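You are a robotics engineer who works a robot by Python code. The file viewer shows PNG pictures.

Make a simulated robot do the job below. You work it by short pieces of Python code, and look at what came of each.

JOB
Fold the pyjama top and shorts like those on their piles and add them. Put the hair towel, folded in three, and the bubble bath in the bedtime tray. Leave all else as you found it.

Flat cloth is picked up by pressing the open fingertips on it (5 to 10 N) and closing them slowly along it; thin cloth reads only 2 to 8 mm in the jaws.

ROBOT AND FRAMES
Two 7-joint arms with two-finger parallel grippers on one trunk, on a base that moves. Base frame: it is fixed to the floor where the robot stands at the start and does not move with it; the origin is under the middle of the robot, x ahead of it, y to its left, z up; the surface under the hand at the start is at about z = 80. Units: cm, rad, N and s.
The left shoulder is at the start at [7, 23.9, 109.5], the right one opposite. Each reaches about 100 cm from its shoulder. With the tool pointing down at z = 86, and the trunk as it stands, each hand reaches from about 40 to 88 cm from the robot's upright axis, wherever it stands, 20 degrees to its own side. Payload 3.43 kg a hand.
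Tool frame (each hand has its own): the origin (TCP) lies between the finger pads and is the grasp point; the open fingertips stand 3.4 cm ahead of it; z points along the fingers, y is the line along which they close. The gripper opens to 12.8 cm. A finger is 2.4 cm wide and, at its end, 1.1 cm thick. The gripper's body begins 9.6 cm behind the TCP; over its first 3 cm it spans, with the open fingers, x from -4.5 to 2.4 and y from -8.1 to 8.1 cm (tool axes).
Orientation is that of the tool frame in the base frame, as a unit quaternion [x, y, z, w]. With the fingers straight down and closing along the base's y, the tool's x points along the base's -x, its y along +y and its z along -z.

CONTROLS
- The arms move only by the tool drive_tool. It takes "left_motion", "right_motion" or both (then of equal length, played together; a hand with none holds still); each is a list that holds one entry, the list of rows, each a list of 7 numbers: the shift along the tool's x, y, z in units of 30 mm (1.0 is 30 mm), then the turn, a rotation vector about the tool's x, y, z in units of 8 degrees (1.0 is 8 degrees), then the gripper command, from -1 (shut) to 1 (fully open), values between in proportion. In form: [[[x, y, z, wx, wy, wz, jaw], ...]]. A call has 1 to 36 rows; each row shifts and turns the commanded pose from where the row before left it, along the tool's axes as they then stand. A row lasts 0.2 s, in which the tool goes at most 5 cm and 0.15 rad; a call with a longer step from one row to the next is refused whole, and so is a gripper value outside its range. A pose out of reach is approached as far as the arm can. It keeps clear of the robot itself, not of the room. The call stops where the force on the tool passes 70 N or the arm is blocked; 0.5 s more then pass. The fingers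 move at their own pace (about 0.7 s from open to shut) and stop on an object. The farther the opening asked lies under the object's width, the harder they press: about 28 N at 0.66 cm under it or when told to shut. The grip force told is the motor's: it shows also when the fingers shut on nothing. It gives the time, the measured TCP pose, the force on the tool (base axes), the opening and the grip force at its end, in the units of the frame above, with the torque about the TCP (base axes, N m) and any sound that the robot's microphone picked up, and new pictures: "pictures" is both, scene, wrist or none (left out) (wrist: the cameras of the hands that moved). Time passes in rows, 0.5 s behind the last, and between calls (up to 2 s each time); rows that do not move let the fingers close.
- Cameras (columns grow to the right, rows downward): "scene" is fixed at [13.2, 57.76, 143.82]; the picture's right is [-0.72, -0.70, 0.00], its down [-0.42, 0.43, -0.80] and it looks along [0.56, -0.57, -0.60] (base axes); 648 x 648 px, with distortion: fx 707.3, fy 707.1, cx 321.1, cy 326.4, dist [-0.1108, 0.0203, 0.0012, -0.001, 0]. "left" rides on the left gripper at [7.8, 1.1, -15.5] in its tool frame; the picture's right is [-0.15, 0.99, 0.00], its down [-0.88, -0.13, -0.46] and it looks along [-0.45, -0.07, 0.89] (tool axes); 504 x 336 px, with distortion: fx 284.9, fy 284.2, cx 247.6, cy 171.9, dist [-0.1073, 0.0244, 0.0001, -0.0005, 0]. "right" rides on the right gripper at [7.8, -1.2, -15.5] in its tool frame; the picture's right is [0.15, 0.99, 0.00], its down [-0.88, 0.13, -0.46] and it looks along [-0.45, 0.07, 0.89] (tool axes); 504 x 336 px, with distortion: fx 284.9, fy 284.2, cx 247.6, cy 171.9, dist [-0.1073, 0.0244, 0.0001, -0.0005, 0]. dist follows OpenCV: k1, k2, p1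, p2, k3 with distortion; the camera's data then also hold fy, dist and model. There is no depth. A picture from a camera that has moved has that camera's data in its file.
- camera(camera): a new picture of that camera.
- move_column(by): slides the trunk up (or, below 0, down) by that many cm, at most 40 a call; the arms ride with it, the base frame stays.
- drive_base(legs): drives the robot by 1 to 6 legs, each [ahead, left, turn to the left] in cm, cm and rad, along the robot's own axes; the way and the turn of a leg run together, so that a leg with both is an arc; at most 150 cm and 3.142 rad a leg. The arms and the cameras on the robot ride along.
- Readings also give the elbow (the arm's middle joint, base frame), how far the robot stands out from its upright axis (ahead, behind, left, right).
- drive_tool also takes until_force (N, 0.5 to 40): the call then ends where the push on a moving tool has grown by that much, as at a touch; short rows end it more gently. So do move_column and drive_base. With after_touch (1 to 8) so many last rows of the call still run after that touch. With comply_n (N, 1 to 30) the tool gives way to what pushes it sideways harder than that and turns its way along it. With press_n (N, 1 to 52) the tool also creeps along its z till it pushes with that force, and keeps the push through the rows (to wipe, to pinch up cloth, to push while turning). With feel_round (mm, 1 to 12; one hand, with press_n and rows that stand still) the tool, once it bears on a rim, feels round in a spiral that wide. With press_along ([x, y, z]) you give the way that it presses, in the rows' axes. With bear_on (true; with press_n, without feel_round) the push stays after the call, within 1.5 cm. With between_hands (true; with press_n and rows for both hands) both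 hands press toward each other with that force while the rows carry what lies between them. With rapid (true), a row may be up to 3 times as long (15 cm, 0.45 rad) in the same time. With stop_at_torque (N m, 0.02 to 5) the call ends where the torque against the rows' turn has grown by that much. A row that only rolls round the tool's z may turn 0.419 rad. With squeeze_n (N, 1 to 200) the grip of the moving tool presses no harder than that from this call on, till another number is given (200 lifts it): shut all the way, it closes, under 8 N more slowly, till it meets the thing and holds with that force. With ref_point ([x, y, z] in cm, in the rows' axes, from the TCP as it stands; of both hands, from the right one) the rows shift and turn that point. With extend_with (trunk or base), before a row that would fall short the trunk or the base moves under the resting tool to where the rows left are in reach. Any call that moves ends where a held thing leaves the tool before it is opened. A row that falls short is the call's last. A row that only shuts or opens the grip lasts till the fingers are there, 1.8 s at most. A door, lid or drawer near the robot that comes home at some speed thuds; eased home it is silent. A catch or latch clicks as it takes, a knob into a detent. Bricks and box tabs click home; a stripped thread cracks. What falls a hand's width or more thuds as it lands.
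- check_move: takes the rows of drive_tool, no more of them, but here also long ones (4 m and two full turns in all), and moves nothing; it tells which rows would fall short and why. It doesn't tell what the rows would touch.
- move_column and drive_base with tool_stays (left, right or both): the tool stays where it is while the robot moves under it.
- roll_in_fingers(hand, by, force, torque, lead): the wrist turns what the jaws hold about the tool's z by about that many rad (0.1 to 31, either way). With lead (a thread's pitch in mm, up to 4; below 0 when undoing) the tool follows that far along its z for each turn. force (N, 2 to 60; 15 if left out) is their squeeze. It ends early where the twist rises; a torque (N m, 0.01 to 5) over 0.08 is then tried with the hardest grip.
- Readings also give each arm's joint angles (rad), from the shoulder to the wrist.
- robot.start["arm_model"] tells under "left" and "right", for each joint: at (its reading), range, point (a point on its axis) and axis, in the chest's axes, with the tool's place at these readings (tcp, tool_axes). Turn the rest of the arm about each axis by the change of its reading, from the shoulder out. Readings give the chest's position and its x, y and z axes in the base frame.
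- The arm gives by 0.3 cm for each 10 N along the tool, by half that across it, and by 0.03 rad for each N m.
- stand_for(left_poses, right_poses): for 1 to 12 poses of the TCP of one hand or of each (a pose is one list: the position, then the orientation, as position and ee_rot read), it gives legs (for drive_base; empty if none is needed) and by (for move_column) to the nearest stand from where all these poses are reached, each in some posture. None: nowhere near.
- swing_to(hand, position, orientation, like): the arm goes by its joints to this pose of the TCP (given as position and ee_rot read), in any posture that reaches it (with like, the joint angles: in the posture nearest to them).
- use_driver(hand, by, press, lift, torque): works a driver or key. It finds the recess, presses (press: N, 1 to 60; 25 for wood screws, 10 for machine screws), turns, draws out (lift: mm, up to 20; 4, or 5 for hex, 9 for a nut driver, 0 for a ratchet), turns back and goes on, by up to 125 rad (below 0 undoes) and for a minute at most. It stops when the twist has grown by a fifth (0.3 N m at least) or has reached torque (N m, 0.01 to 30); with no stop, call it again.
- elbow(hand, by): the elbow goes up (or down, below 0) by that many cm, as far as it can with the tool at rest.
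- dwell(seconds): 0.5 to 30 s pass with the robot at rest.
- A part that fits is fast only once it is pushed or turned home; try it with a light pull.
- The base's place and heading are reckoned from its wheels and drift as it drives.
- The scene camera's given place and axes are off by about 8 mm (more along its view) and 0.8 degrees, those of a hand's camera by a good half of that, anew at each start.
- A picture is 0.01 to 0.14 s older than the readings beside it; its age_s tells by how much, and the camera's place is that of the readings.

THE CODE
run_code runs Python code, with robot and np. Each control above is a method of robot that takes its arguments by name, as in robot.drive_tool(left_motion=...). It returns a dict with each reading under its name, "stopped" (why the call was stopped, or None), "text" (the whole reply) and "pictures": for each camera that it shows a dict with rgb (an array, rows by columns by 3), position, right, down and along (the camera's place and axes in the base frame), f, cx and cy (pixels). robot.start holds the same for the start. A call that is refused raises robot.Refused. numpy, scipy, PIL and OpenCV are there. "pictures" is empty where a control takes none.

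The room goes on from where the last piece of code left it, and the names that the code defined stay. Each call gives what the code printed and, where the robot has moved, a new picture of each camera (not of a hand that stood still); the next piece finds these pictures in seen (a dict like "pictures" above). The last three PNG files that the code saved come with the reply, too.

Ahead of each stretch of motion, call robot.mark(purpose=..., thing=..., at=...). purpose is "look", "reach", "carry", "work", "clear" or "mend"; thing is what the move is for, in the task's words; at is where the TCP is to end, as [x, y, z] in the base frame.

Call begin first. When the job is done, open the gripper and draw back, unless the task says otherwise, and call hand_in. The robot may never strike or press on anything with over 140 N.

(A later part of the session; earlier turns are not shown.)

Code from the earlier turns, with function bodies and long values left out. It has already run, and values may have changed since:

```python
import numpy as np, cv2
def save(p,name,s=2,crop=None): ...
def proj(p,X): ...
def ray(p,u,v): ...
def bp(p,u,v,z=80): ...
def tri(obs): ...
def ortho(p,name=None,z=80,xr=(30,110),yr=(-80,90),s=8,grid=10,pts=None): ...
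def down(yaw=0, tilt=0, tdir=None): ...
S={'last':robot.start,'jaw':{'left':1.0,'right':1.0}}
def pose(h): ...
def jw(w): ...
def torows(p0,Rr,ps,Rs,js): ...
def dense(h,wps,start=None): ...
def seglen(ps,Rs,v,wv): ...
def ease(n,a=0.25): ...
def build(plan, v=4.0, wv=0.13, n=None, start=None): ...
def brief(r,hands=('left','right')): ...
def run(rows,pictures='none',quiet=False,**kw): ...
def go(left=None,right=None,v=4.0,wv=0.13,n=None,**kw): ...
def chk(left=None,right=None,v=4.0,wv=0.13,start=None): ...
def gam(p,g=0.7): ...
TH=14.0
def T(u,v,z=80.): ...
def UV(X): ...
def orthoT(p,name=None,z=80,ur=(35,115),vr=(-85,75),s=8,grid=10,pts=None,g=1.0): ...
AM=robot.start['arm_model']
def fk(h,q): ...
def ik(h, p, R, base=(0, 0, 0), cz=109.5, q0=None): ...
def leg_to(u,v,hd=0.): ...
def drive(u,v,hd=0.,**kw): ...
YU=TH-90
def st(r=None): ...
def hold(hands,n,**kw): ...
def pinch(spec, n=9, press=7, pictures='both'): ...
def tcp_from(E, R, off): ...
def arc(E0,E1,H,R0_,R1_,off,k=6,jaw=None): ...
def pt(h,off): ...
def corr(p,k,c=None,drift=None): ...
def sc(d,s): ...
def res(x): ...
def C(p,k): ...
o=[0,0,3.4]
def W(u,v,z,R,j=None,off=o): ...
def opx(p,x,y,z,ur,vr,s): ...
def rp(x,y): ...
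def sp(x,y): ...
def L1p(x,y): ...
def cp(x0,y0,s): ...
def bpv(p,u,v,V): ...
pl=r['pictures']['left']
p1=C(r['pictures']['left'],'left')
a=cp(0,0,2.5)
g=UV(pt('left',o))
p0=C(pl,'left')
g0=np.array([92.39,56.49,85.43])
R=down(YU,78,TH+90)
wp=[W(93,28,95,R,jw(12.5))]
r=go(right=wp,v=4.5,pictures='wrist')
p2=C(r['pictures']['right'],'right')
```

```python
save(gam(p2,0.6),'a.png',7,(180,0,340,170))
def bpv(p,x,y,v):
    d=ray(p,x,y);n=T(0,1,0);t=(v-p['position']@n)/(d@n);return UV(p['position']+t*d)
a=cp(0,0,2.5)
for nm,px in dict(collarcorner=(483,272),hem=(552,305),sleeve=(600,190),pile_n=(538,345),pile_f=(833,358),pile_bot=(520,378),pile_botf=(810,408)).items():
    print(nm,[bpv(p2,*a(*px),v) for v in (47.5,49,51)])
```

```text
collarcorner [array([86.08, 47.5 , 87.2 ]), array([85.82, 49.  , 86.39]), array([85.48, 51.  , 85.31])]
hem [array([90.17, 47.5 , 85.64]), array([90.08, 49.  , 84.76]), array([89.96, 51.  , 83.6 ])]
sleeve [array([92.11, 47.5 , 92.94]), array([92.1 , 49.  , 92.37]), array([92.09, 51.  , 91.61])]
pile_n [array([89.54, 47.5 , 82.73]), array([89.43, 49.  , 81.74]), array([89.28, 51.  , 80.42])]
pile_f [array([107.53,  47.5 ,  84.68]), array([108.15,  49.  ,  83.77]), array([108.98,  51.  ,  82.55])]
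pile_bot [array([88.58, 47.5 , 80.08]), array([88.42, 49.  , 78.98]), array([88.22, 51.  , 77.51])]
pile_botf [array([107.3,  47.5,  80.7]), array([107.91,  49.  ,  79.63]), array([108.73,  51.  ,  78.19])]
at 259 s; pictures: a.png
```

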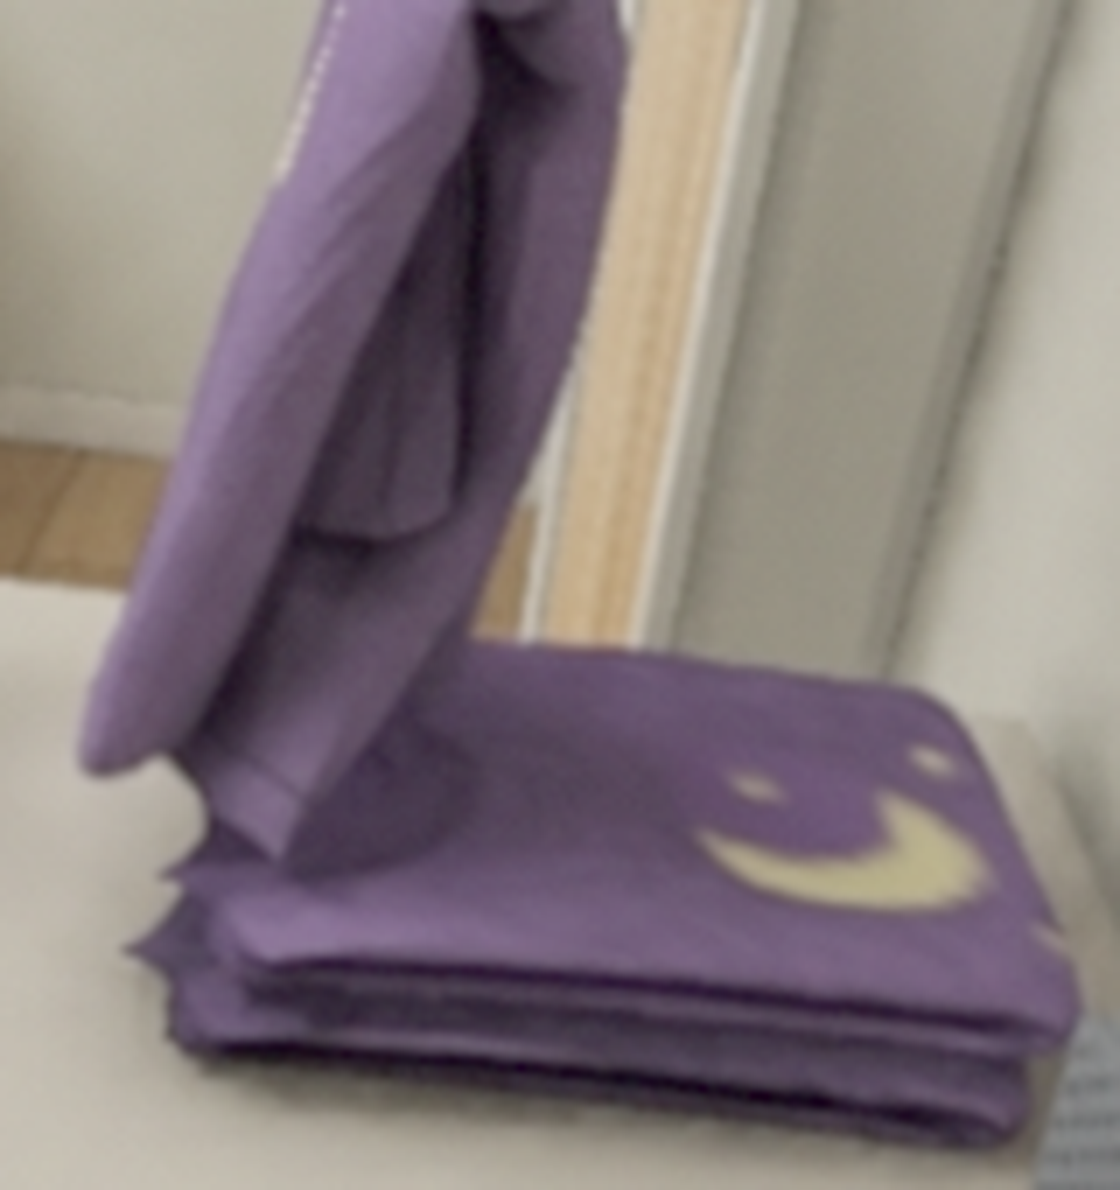

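```python
robot.mark(purpose='carry',thing='pyjama top onto its pile',at=[float(x) for x in T(104.5,56.4,89.5)])
wp=[W(93,56.4,100,down(YU)),W(98,56.4,95.5,down(YU,4,TH))]
chk(left=wp)
r=go(left=wp,v=1.5,pictures='wrist');st()
p1=C(r['pictures']['left'],'left');save(gam(p1,0.8),'a.png',2.5)
p2=C(robot.camera(camera='right')['pictures']['right'],'right');save(gam(p2,0.6),'b.png',7,(180,0,340,170))
```

```text
every row is in reach
left p [81.22, 78.34, 98.86] yaw -76.3 z [ 0.07  0.02 -1.  ] F [-0.5, 0.7, -0.5] w 0.7 g 26.1 q [ 1.86  0.5  -1.76  1.1   1.78 -1.57 -1.  ] el [46.5, 85.77, 120.07]
t 262.1 stopped None base [13.33, 34.02, 0.248] chest [13.9, 34.34, 109.52]
left joints allow a turn about the tool's z of : [1.92, -4.014]
left tcp uv [97.76 56.36 98.86] tip [97.99 56.36 95.47] w 0.7
right tcp uv [93.31 24.69 95.77] tip [93.32 28.01 95.05] w 12.36
at 262 s; pictures: scene, left, a.png, b.png
```

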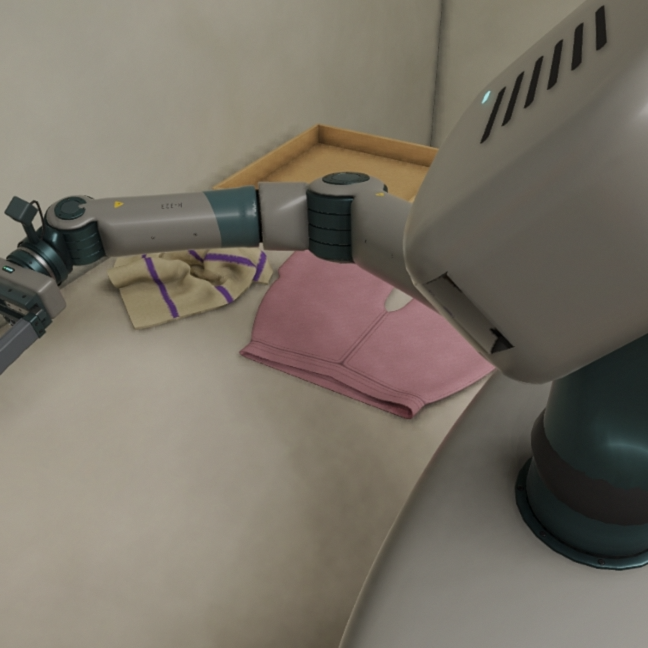

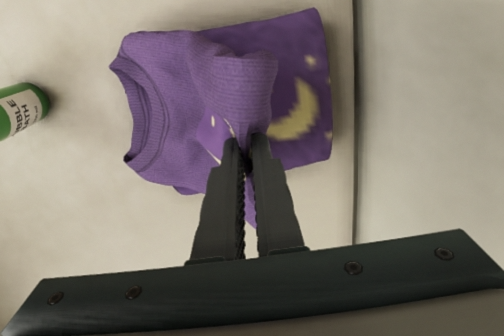

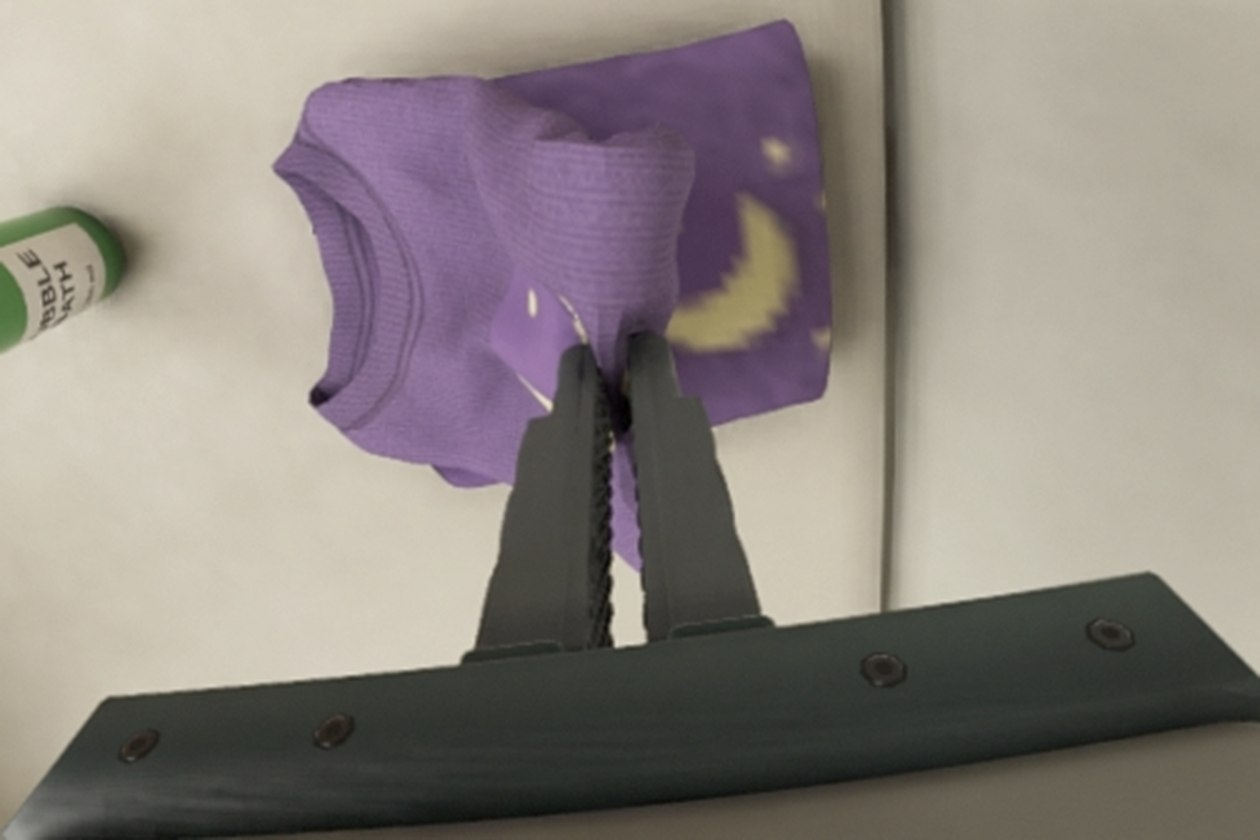

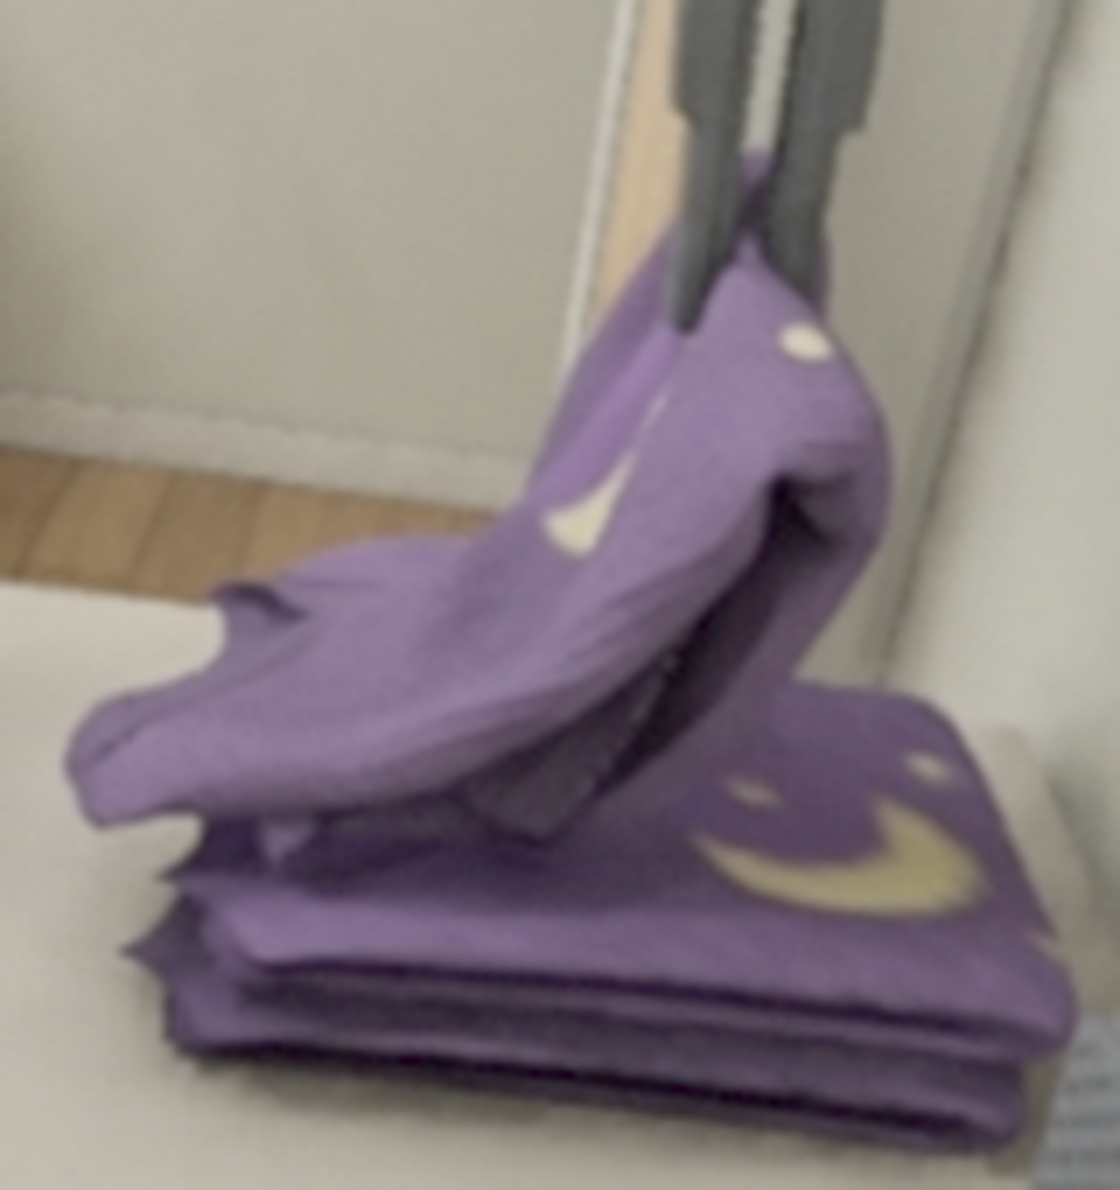

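```python
wp=[W(102.5,56.4,91.5,down(YU,10,TH)),W(105.5,56.4,87.2,down(YU,16,TH))]
chk(left=wp)
r=go(left=wp,v=1.5,pictures='wrist');st()
p1=C(r['pictures']['left'],'left');save(gam(p1,0.8),'a.png',2.5)
p2=C(robot.camera(camera='right')['pictures']['right'],'right');save(gam(p2,0.6),'b.png',6,(180,0,360,170))
```

```text
every row is in reach
left p [87.8, 79.87, 90.66] yaw -75.9 z [ 0.27  0.07 -0.96] F [-0.2, -0.7, 0.6] w 0.7 g 25.8 q [ 1.73  0.48 -1.79  1.07  1.6  -1.27 -0.99] el [47.78, 85.12, 114.93]
t 264.7 stopped None base [13.33, 34.02, 0.248] chest [13.9, 34.34, 109.52]
left joints allow a turn about the tool's z of : [1.92, -4.014]
left tcp uv [104.51  56.26  90.66] tip [105.46  56.26  87.39] w 0.7
right tcp uv [93.3  24.68 95.77] tip [93.31 28.   95.05] w 12.36
at 265 s; pictures: scene, left, a.png, b.png
```

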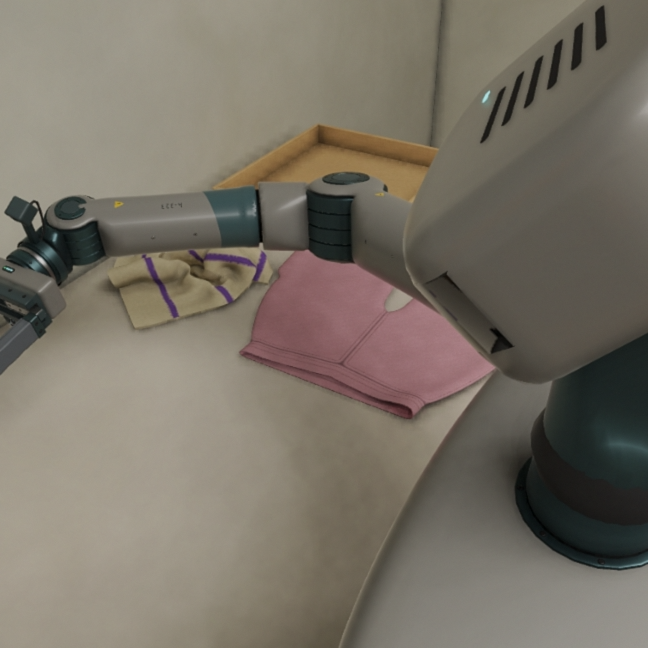

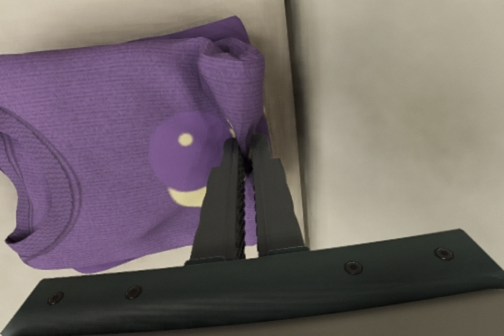

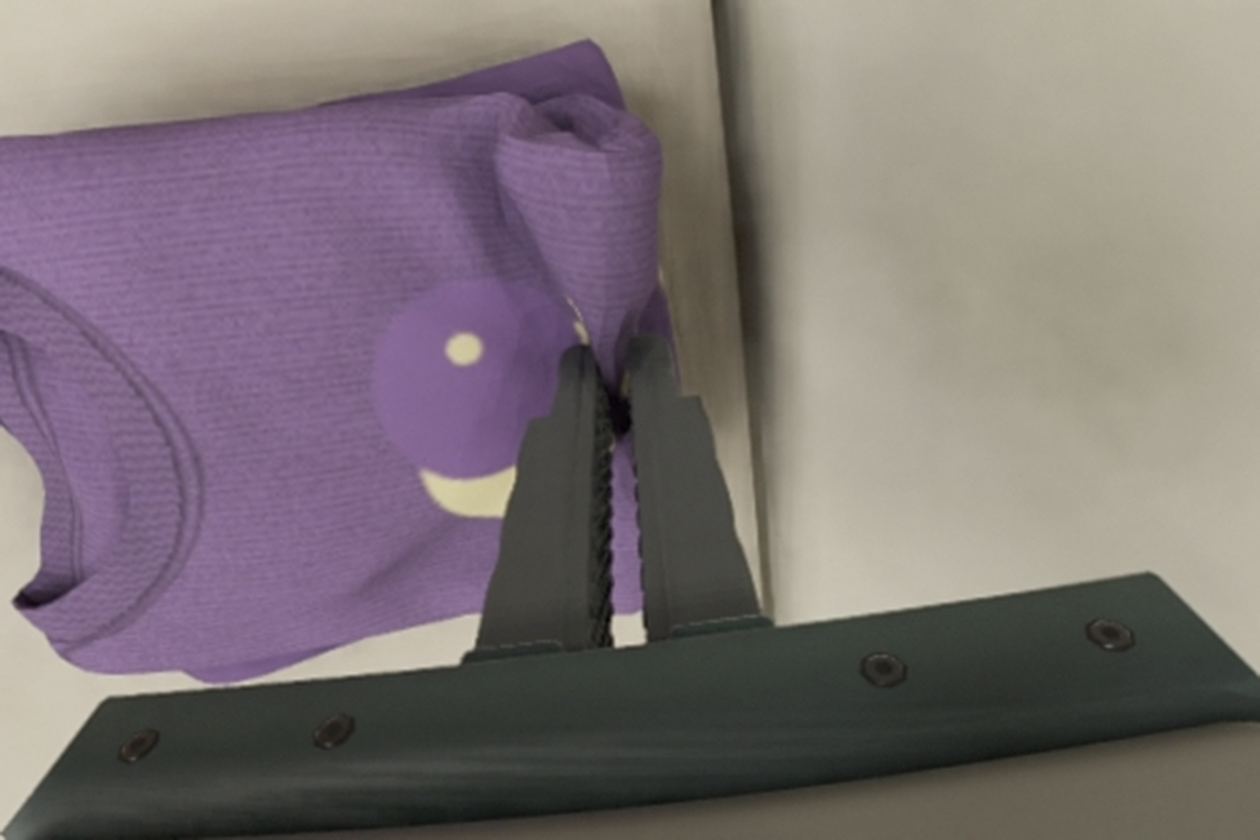

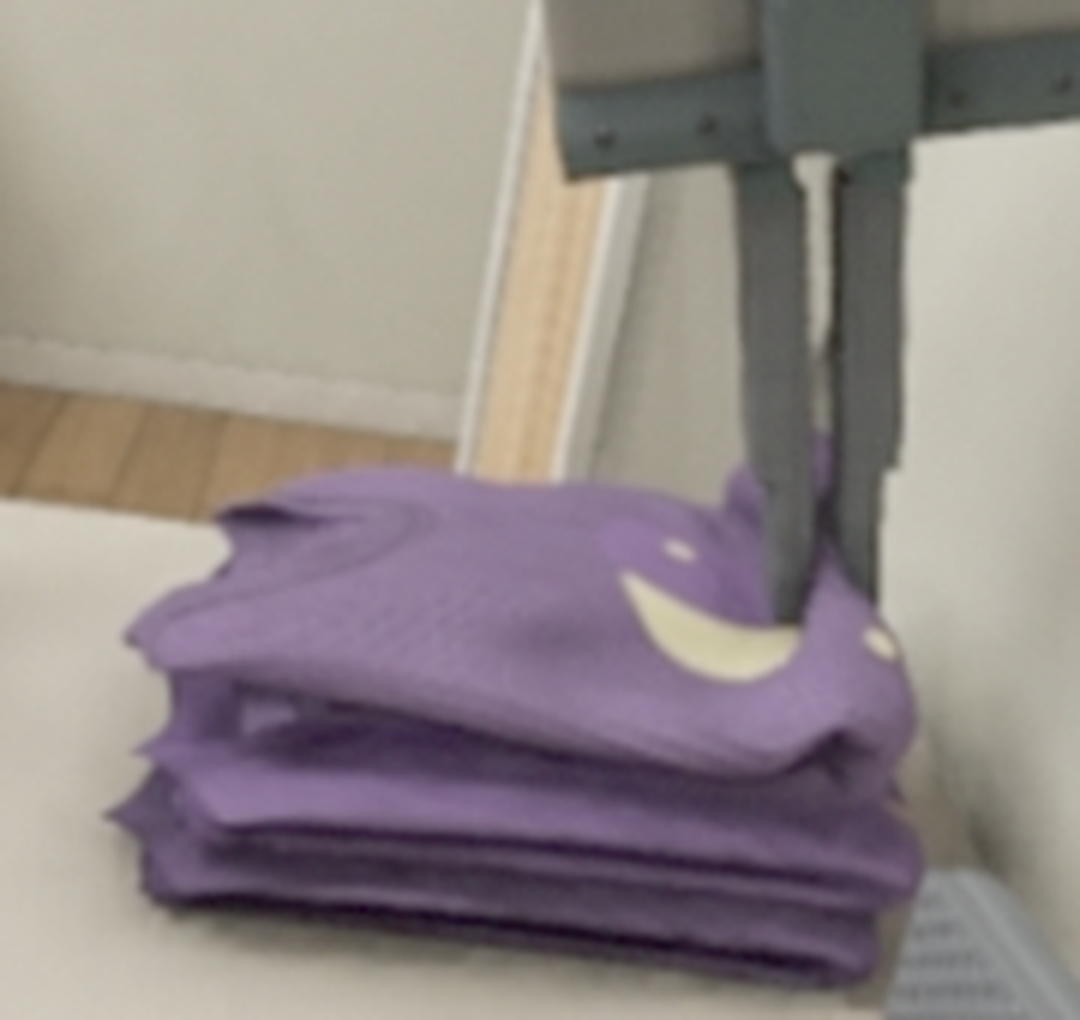

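```python
robot.mark(purpose='clear',thing='pyjama top',at=[float(x) for x in T(97,56.4,106)])
R=down(YU,16,TH)
r=go(left=[W(105.5,56.3,87.6,R,jw(3.0))],n=4,quiet=True)
r=go(left=[W(104.6,56.3,91.5,R,jw(3.5)),W(97,56.4,102,down(YU),jw(4))],v=2.5,pictures='wrist');st()
p1=C(r['pictures']['left'],'left');save(gam(p1,0.8),'a.png',2.5)
p2=C(robot.camera(camera='right')['pictures']['right'],'right');save(gam(p2,0.6),'b.png',6,(180,0,360,170))
```

```text
left p [80.62, 78.23, 105.62] yaw -75.8 z [ 0.  0. -1.] F [0.4, -0.7, 0.0] w 3.89 g 0.0 q [ 1.92  0.44 -1.72  0.95  1.82 -1.75 -1.07] el [47.19, 83.32, 122.55]
t 268.0 stopped None base [13.33, 34.02, 0.248] chest [13.89, 34.33, 109.53]
left joints allow a turn about the tool's z of : [1.92, -4.189]
left tcp uv [ 97.15  56.4  105.62] tip [ 97.16  56.4  102.22] w 3.89
right tcp uv [93.3  24.69 95.77] tip [93.31 28.01 95.05] w 12.36
at 268 s; pictures: scene, left, a.png, b.png
```

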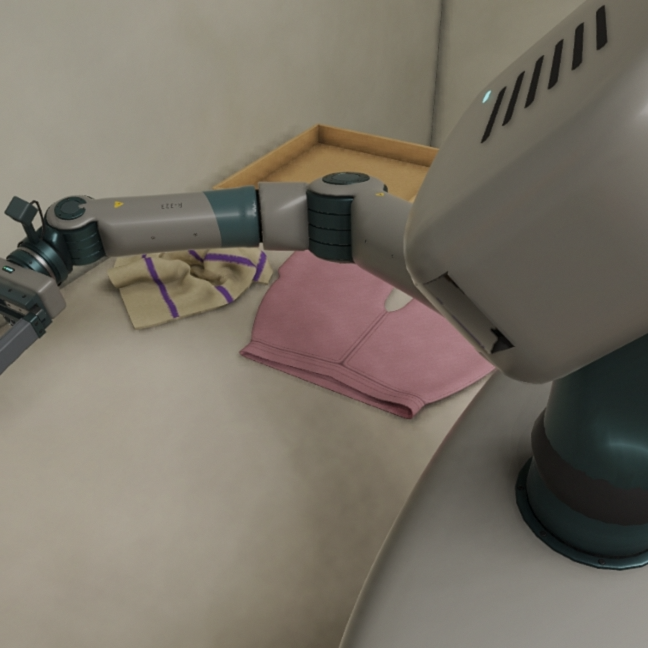

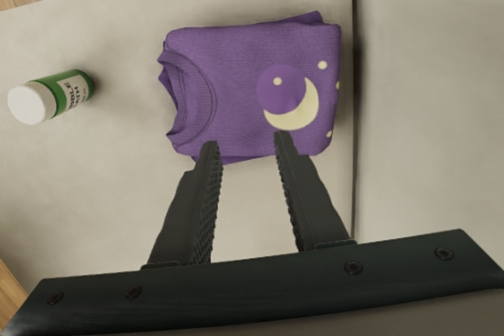

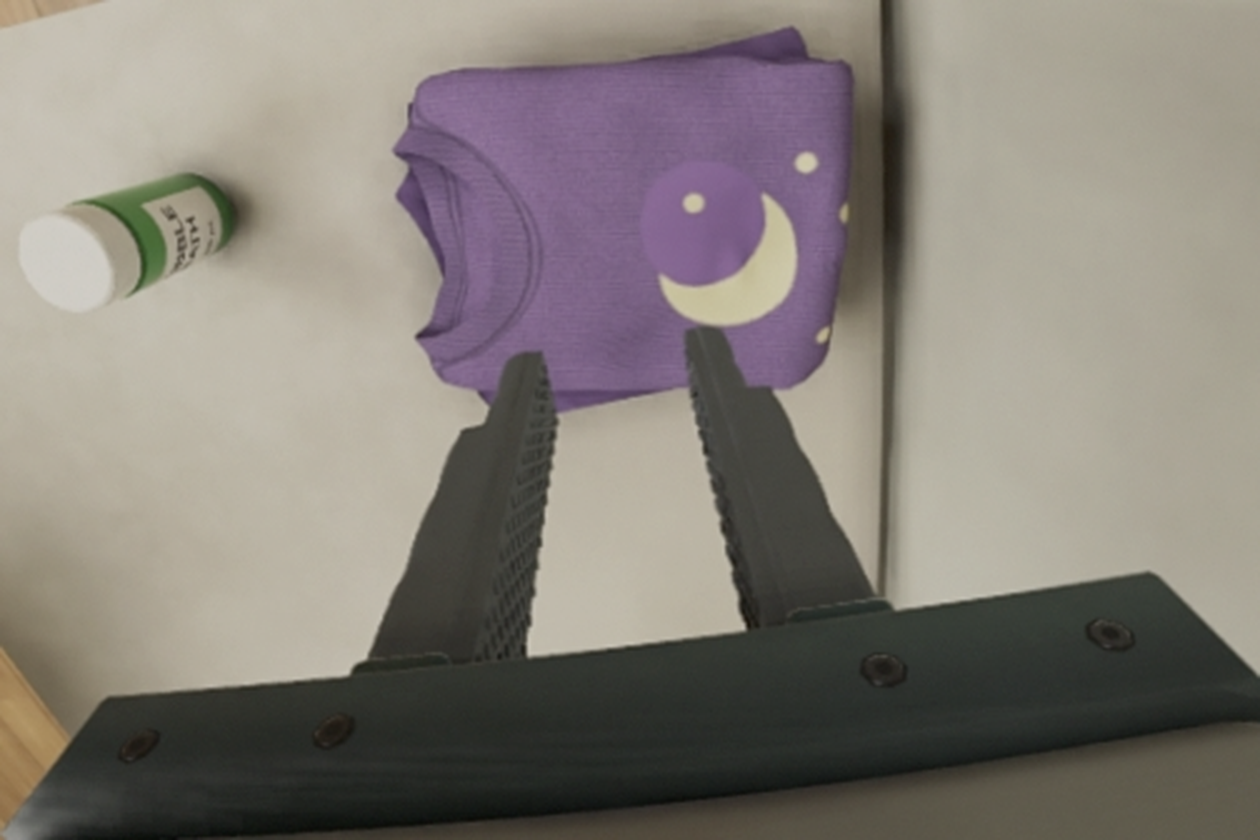

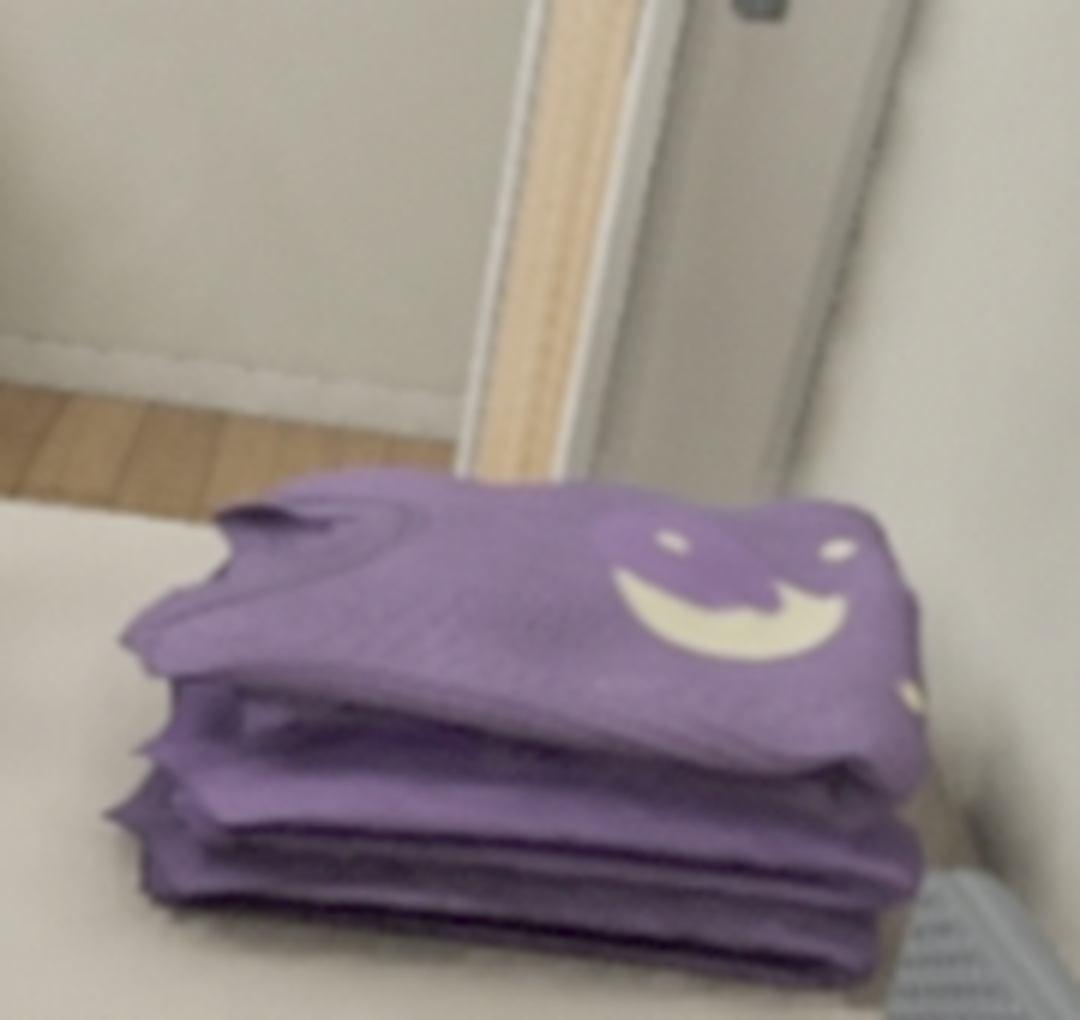

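```python
print(AM['left']['range'],AM['right']['range'])
qL=[1.97,0.59,-1.73,1.28,1.87,-1.73,-0.89];qR=[2.142,1.311,-1.744,1.857,-1.318,1.89,-0.998]
for base in ((8,-26,0),(12,-26,0),(15,-26,0),(12,-32,0),(15,-34,0),(18,-36,0)):
    print(base)
    for h,q0,(u0,u1,v) in (('left',qL,(53,72,-12.5)),('right',qR,(46,79,-38.5))):
        out=[]
        for u,z,tl in ((u0,80.3,0),(u1,82.5,25),(u1,82.5,35),(u1,82.5,45)):
            R=down(YU,tl,TH+180);p=W(u,v,z,R)[0]
            e,q=ik(h,p,R,base=base,q0=q0);out.append((e,q[3],q[5]))
        print('  ',h,[(float(a),float(b),float(c)) for a,b,c in out])
```

```text
[[-1.15192, 2.96706], [-0.40143, 2.56563], [-2.56563, 2.56563], [0.03491, 2.51327], [-2.86234, 2.86234], [-2.00713, 2.00713], [-3.00197, 3.00197]] [[-1.15192, 2.96706], [-0.40143, 2.56563], [-2.56563, 2.56563], [0.03491, 2.51327], [-2.86234, 2.86234], [-2.00713, 2.00713], [-3.00197, 3.00197]]
(8, -26, 0)
   left [(0.0, 2.26, -1.47), (0.0, 1.07, -1.75), (0.0, 0.77, -1.91), (1.21, 0.48, -1.98)]
   right [(0.0, 2.45, 1.33), (0.0, 0.37, 1.91), (3.11, 0.17, 1.98), (6.58, 0.31, 1.98)]
(12, -26, 0)
   left [(0.0, 2.38, -1.48), (0.0, 1.29, -1.7), (0.0, 1.06, -1.84), (0.0, 0.78, -1.98)]
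   right [(2.03, 2.48, 1.74), (0.0, 0.85, 1.8), (0.01, 0.32, 1.98), (3.54, 0.4, 1.98)]
(15, -26, 0)
   left [(0.0, 2.46, -1.46), (0.0, 1.43, -1.66), (0.0, 1.23, -1.8), (0.0, 1.0, -1.94)]
   right [(4.17, 2.48, 1.89), (0.0, 1.06, 1.74), (0.0, 0.75, 1.93), (1.32, 0.47, 1.98)]
(12, -32, 0)
   left [(0.0, 2.41, -1.44), (0.0, 1.32, -1.71), (0.0, 1.1, -1.85), (0.0, 0.83, -1.98)]
   right [(0.0, 2.48, 1.45), (0.0, 0.75, 1.81), (0.8, 0.22, 1.98), (4.26, 0.35, 1.98)]
(15, -34, 0)
   left [(0.69, 2.48, -1.58), (0.0, 1.46, -1.68), (0.0, 1.27, -1.82), (0.0, 1.05, -1.93)]
   right [(0.79, 2.48, 1.62), (0.0, 0.94, 1.74), (0.0, 0.57, 1.98), (2.33, 0.39, 1.98)]
(18, -36, 0)
   left [(3.1, 2.48, -1.85), (0.0, 1.59, -1.67), (0.0, 1.41, -1.79), (0.0, 1.22, -1.89)]
   right [(1.47, 2.48, 1.69), (0.0, 1.09, 1.69), (0.0, 0.81, 1.87), (0.47, 0.43, 1.98)]
at 268 s; pictures: none, as the robot has not moved
```

```python
robot.mark(purpose='reach',thing='pyjama shorts, near side edge',at=[float(x) for x in T(47,-38,101.4)])
R=down(YU)
wl=[W(66.5,45.8,98,R,jw(3.7))];wr=[W(60.5,19.8,98,R,jw(3.7))]
c=chk(left=wl,right=wr)
if 'every row is in reach' in c['text']:
    go(left=wl,right=wr,v=4.5)
    r=drive(9,-28);st()
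    ps=C(r['pictures']['scene'],'scene')
    pL=C(robot.camera(camera='left')['pictures']['left'],'left');pR=C(robot.camera(camera='right')['pictures']['right'],'right')
    orthoT(pL,'a.png',z=80.4,ur=(35,95),vr=(-55,5),s=16,grid=5,g=0.8)
    orthoT(pR,'b.png',z=80.4,ur=(30,95),vr=(-85,-20),s=16,grid=5,g=0.8)
```

```text
every row is in reach
left p [53.29, 60.47, 101.53] yaw -76.2 z [-0.01 -0.   -1.  ] F [0.5, 0.0, 0.2] w 3.79 g 0.1 q [ 2.04  0.7  -1.67  2.19  1.99 -1.53 -0.12] el [38.22, 90.98, 125.11]
right p [53.84, 33.52, 101.61] yaw -76.0 z [-0.  0. -1.] F [-0.4, 0.2, -0.8] w 3.65 g 0.0 q [ 2.4   0.5  -2.01  2.31 -0.99  1.14 -0.04] el [57.23, 2.05, 137.62]
t 271.4 stopped None base [13.33, 34.02, 0.248] chest [13.76, 34.2, 109.54]
left joints allow a turn about the tool's z of : [2.967, -3.665]
right joints allow a turn about the tool's z of : [3.665, -3.316]
left p [55.21, 1.93, 101.49] yaw -76.0 z [-0. -0. -1.] F [0.3, 1.0, -0.4] w 3.79 g 0.1 q [ 2.04  0.7  -1.67  2.18  1.99 -1.53 -0.12] el [40.11, 32.3, 125.43]
right p [55.89, -25.17, 101.55] yaw -75.9 z [ 0.  0. -1.] F [-0.1, 0.1, -0.7] w 3.65 g 0.1 q [ 2.4   0.5  -2.01  2.31 -0.99  1.14 -0.04] el [59.32, -56.48, 137.2]
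t 274.9 stopped None base [15.52, -24.29, 0.253] chest [15.9, -24.51, 109.48]
base uv [  9.18 -27.32   0.  ] 0.49583221680982703 [51.8, 29.9, 56.2, 49.6]
left tcp uv [ 54.04 -11.48 101.49] tip [ 54.02 -11.5   98.09] w 3.79
right tcp uv [ 48.14 -37.94 101.55] tip [ 48.14 -37.94  98.15] w 3.65
at 275 s; pictures: scene, right, left, a.png, b.png
```

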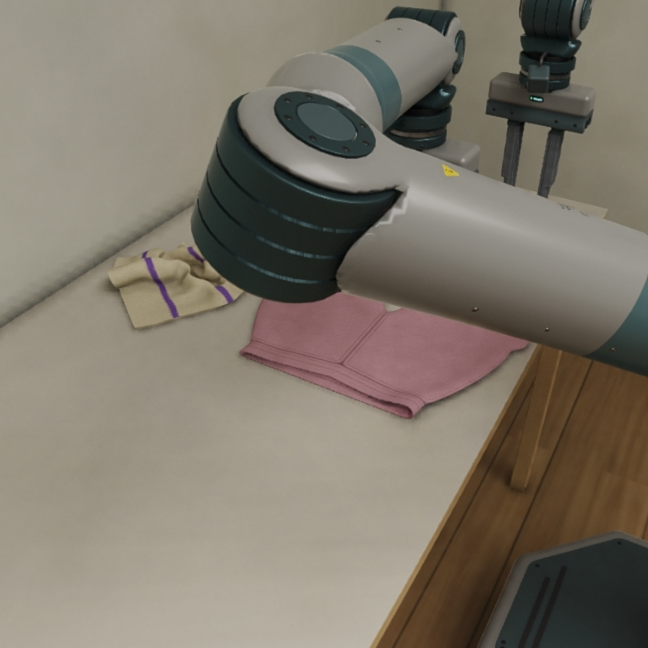

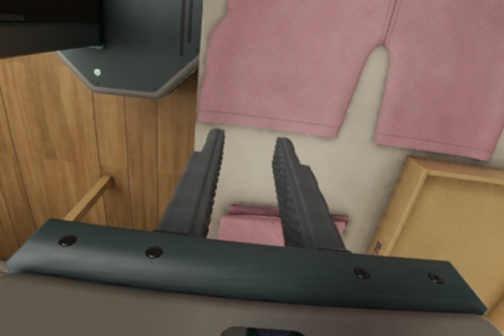

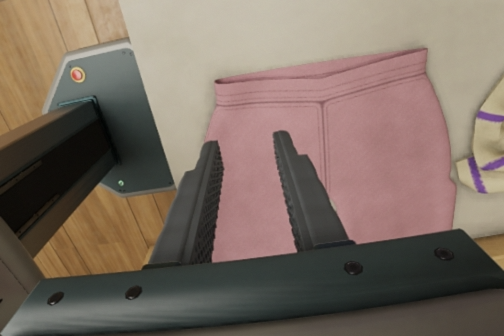

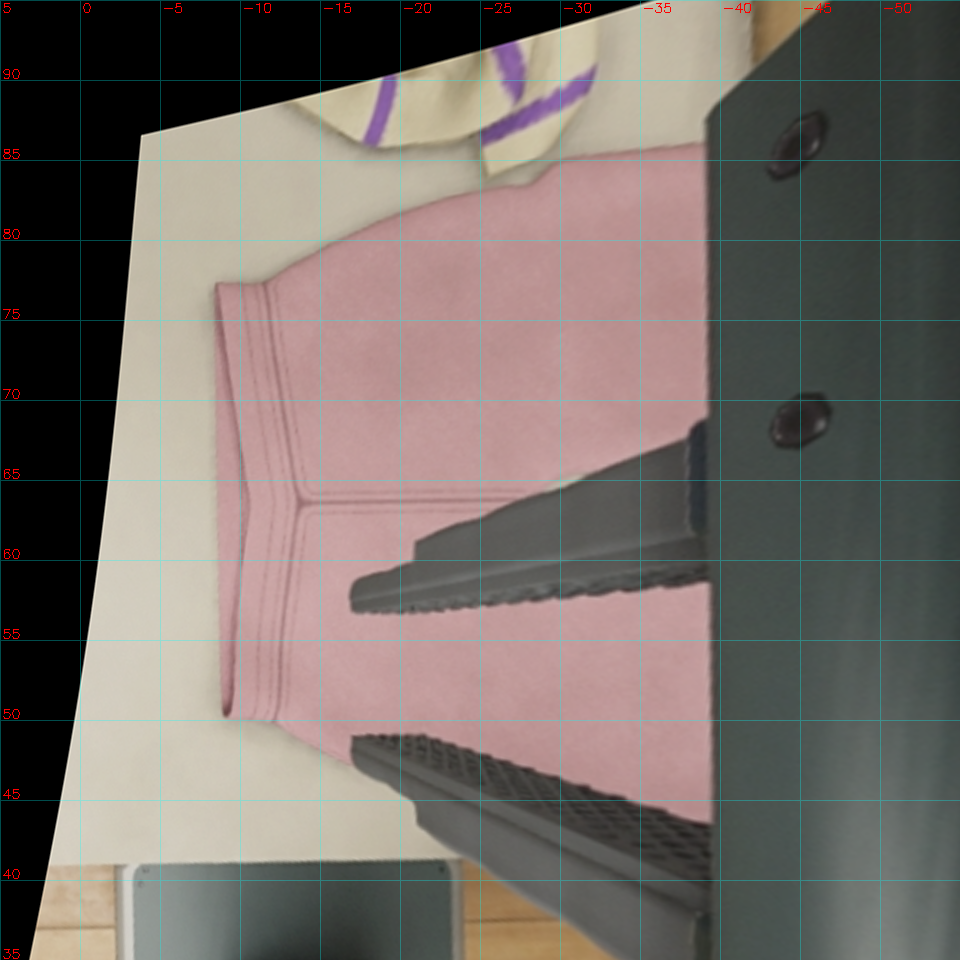

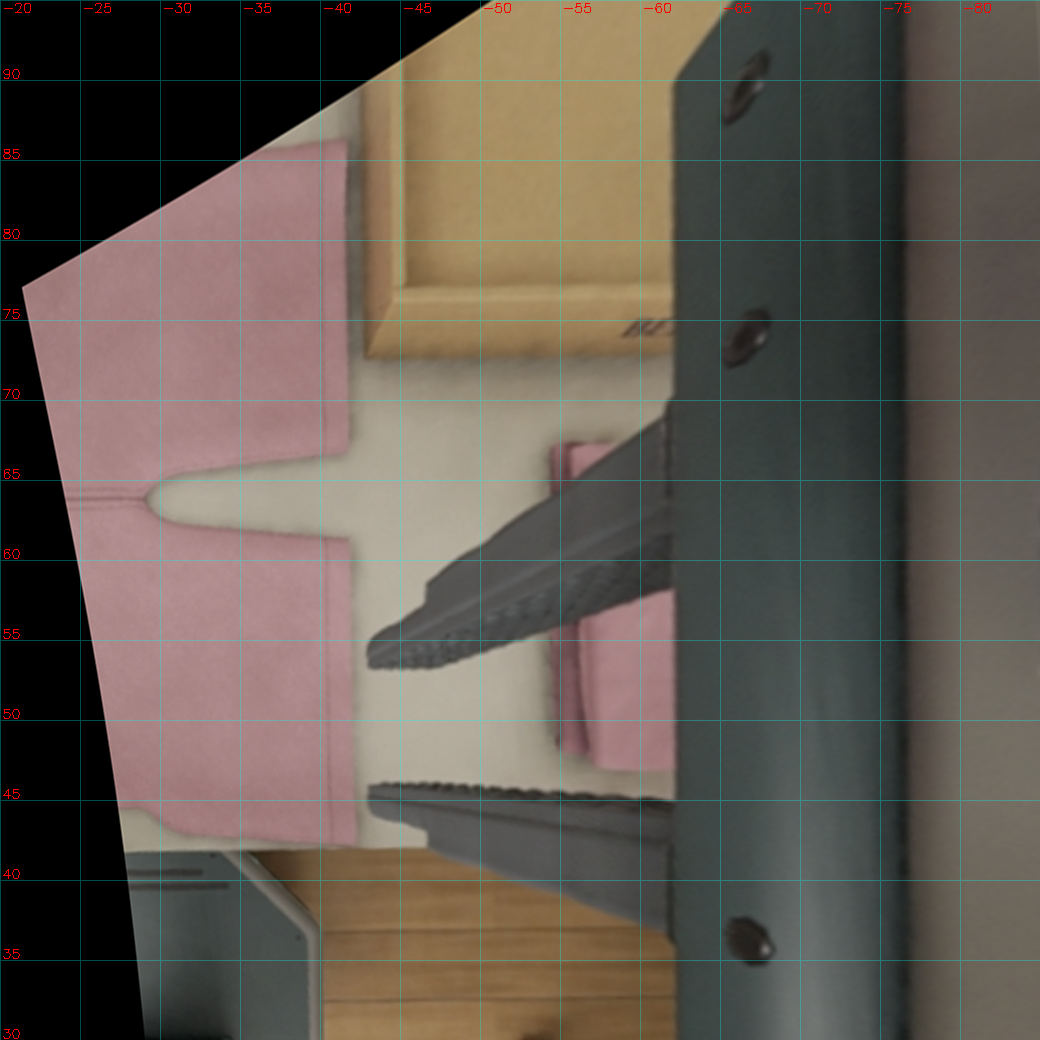

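```python
R=down(YU)
wl=[W(53.7,-12.0,86,R),W(53.7,-12.0,81.4,R)];wr=[W(46.3,-38.7,86,R),W(46.3,-38.7,81.2,R)]
c=chk(left=wl,right=wr)
robot.mark(purpose='reach',thing='pyjama shorts, near side edge',at=[float(x) for x in T(46.3,-38.7,83.7)])
if 'every row is in reach' in c['text']:
    r=go(left=wl,right=wr,v=3.0,pictures='wrist');st()
    pL=C(r['pictures']['left'],'left');pR=C(r['pictures']['right'],'right')
    save(gam(pL,0.8),'a.png',2);save(gam(pR,0.7),'b.png',2)
```

```text
every row is in reach
left p [54.97, 1.33, 84.76] yaw -76.2 z [-0.    0.01 -1.  ] F [-0.9, -0.1, -0.3] w 3.79 g 0.0 q [ 1.78  0.67 -1.85  2.29  1.59 -1.36  0.01] el [43.95, 32.18, 115.84]
right p [54.31, -26.2, 84.57] yaw -75.9 z [ 0.  0. -1.] F [0.3, 0.4, -0.3] w 3.65 g 0.0 q [ 2.11  0.38 -2.23  2.48 -1.57  0.92  0.36] el [66.37, -50.35, 128.69]
t 277.3 stopped None base [15.52, -24.3, 0.253] chest [15.89, -24.56, 109.56]
left joints allow a turn about the tool's z of : [2.967, -2.967]
right joints allow a turn about the tool's z of : [2.618, -3.316]
left tcp uv [ 53.66 -12.01  84.76] tip [ 53.65 -11.99  81.36] w 3.79
right tcp uv [ 46.36 -38.56  84.57] tip [ 46.36 -38.56  81.17] w 3.65
at 277 s; pictures: scene, right, left, a.png, b.png
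```

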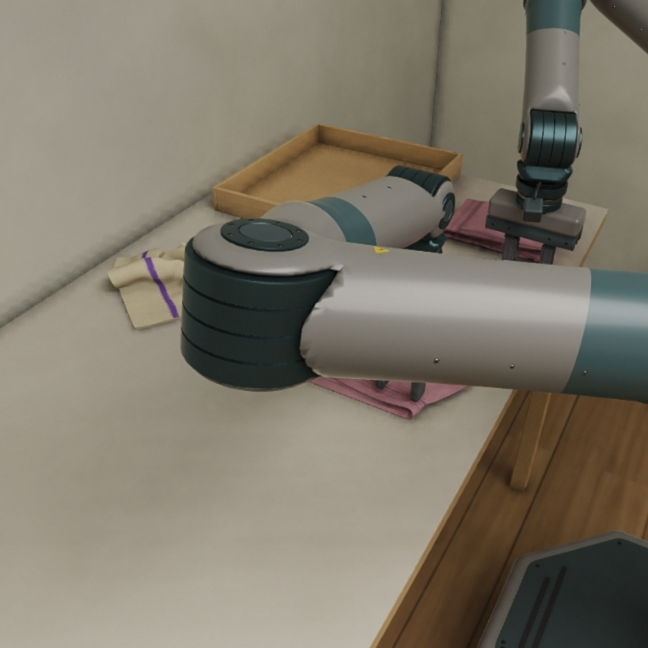

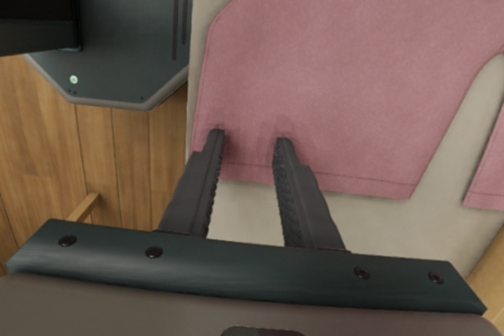

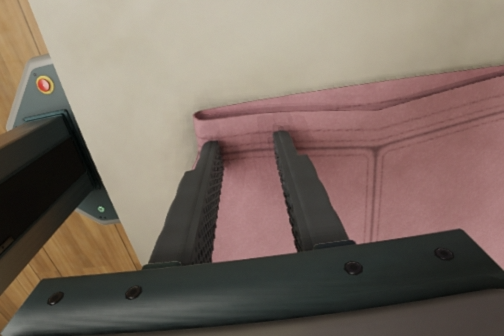

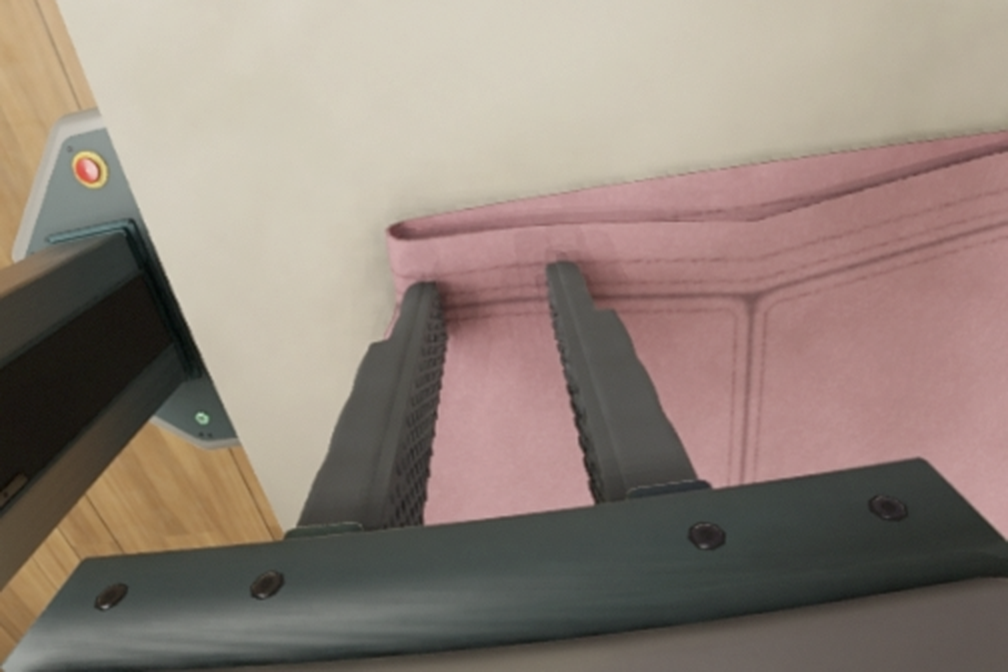

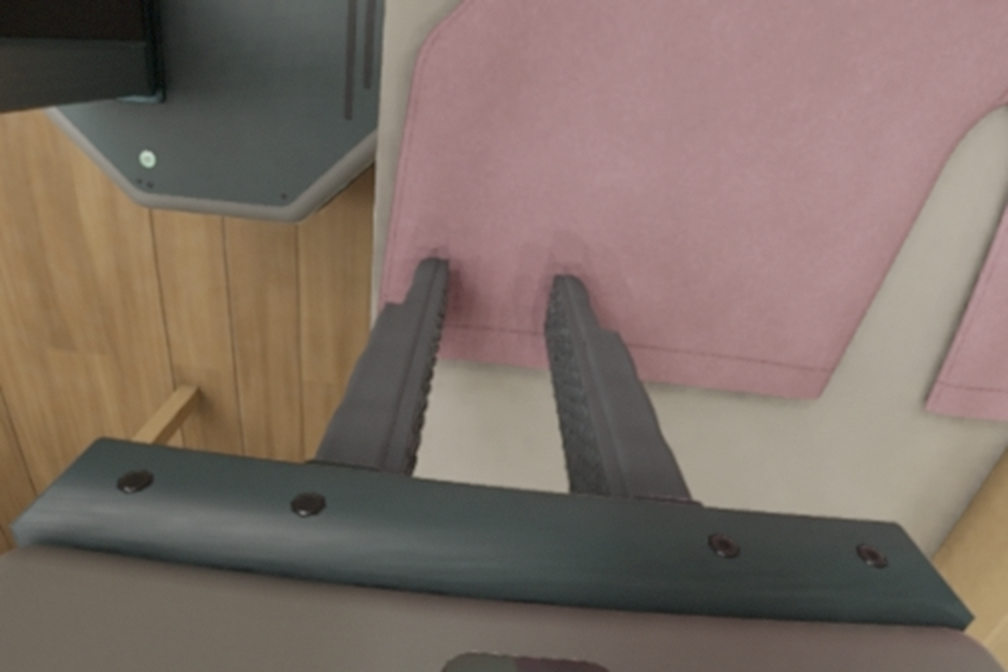

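```python
robot.mark(purpose='work',thing='pyjama shorts: pinch near side edge',at=[float(x) for x in T(47.9,-38.6,83.6)])
r=hold(['left','right'],6,press_n=6);st()
r=pinch({'left':1,'right':1},n=8,press=6,pictures='wrist')
pL=C(r['pictures']['left'],'left');pR=C(r['pictures']['right'],'right')
save(gam(pL,0.8),'a.png',2);save(gam(pR,0.7),'b.png',2)
```

```text
left p [55.06, 1.32, 83.64] yaw -76.2 z [-0.    0.01 -1.  ] F [-0.1, -0.6, 4.8] w 3.71 g 0.0 q [ 1.75  0.67 -1.86  2.29  1.56 -1.35  0.02] el [44.17, 32.41, 114.83]
right p [54.28, -26.33, 83.74] yaw -75.9 z [ 0.  0. -1.] F [-0.3, 0.0, 1.0] w 3.65 g 0.1 q [ 2.09  0.38 -2.24  2.47 -1.61  0.92  0.38] el [66.89, -50.03, 127.83]
t 279.1 stopped None base [15.52, -24.3, 0.253] chest [15.86, -24.57, 109.57]
left_mean force : [-0.01, -0.03, 0.87]
right_mean force : [0.17, 0.09, 0.04]
left joints allow a turn about the tool's z of : [2.967, -2.967]
right joints allow a turn about the tool's z of : [2.618, -3.316]
left tcp uv [ 53.74 -12.04  83.64] tip [ 53.74 -12.02  80.24] w 3.71
right tcp uv [ 46.3  -38.68  83.74] tip [ 46.3  -38.68  80.34] w 3.65
left p [56.56, 1.64, 83.77] yaw -76.0 z [-0.01  0.   -1.  ] F [-1.3, -0.8, 5.7] w 0.47 g 27.9 q [ 1.75  0.66 -1.86  2.23  1.58 -1.35 -0.04] el [44.68, 32.23, 115.1]
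right p [55.77, -25.93, 83.69] yaw -75.7 z [-0.    0.01 -1.  ] F [-1.9, 0.2, 5.7] w 0.28 g 10.6 q [ 2.08  0.39 -2.24  2.43 -1.58  0.92  0.31] el [67.24, -50.66, 127.77]
t 281.3 stopped None base [15.52, -24.3, 0.253] chest [15.74, -24.67, 109.55]
left_mean force : [-1.39, -1.46, 5.72]
right_mean force : [-1.3, 0.24, 5.66]
left joints allow a turn about the tool's z of : [2.967, -2.967]
right joints allow a turn about the tool's z of : [2.618, -3.316]
left tcp uv [ 55.28 -12.09  83.77] tip [ 55.26 -12.08  80.37] w 0.47
right tcp uv [ 47.84 -38.65  83.69] tip [ 47.84 -38.63  80.29] w 0.28
at 281 s; pictures: scene, right, left, a.png, b.png
```

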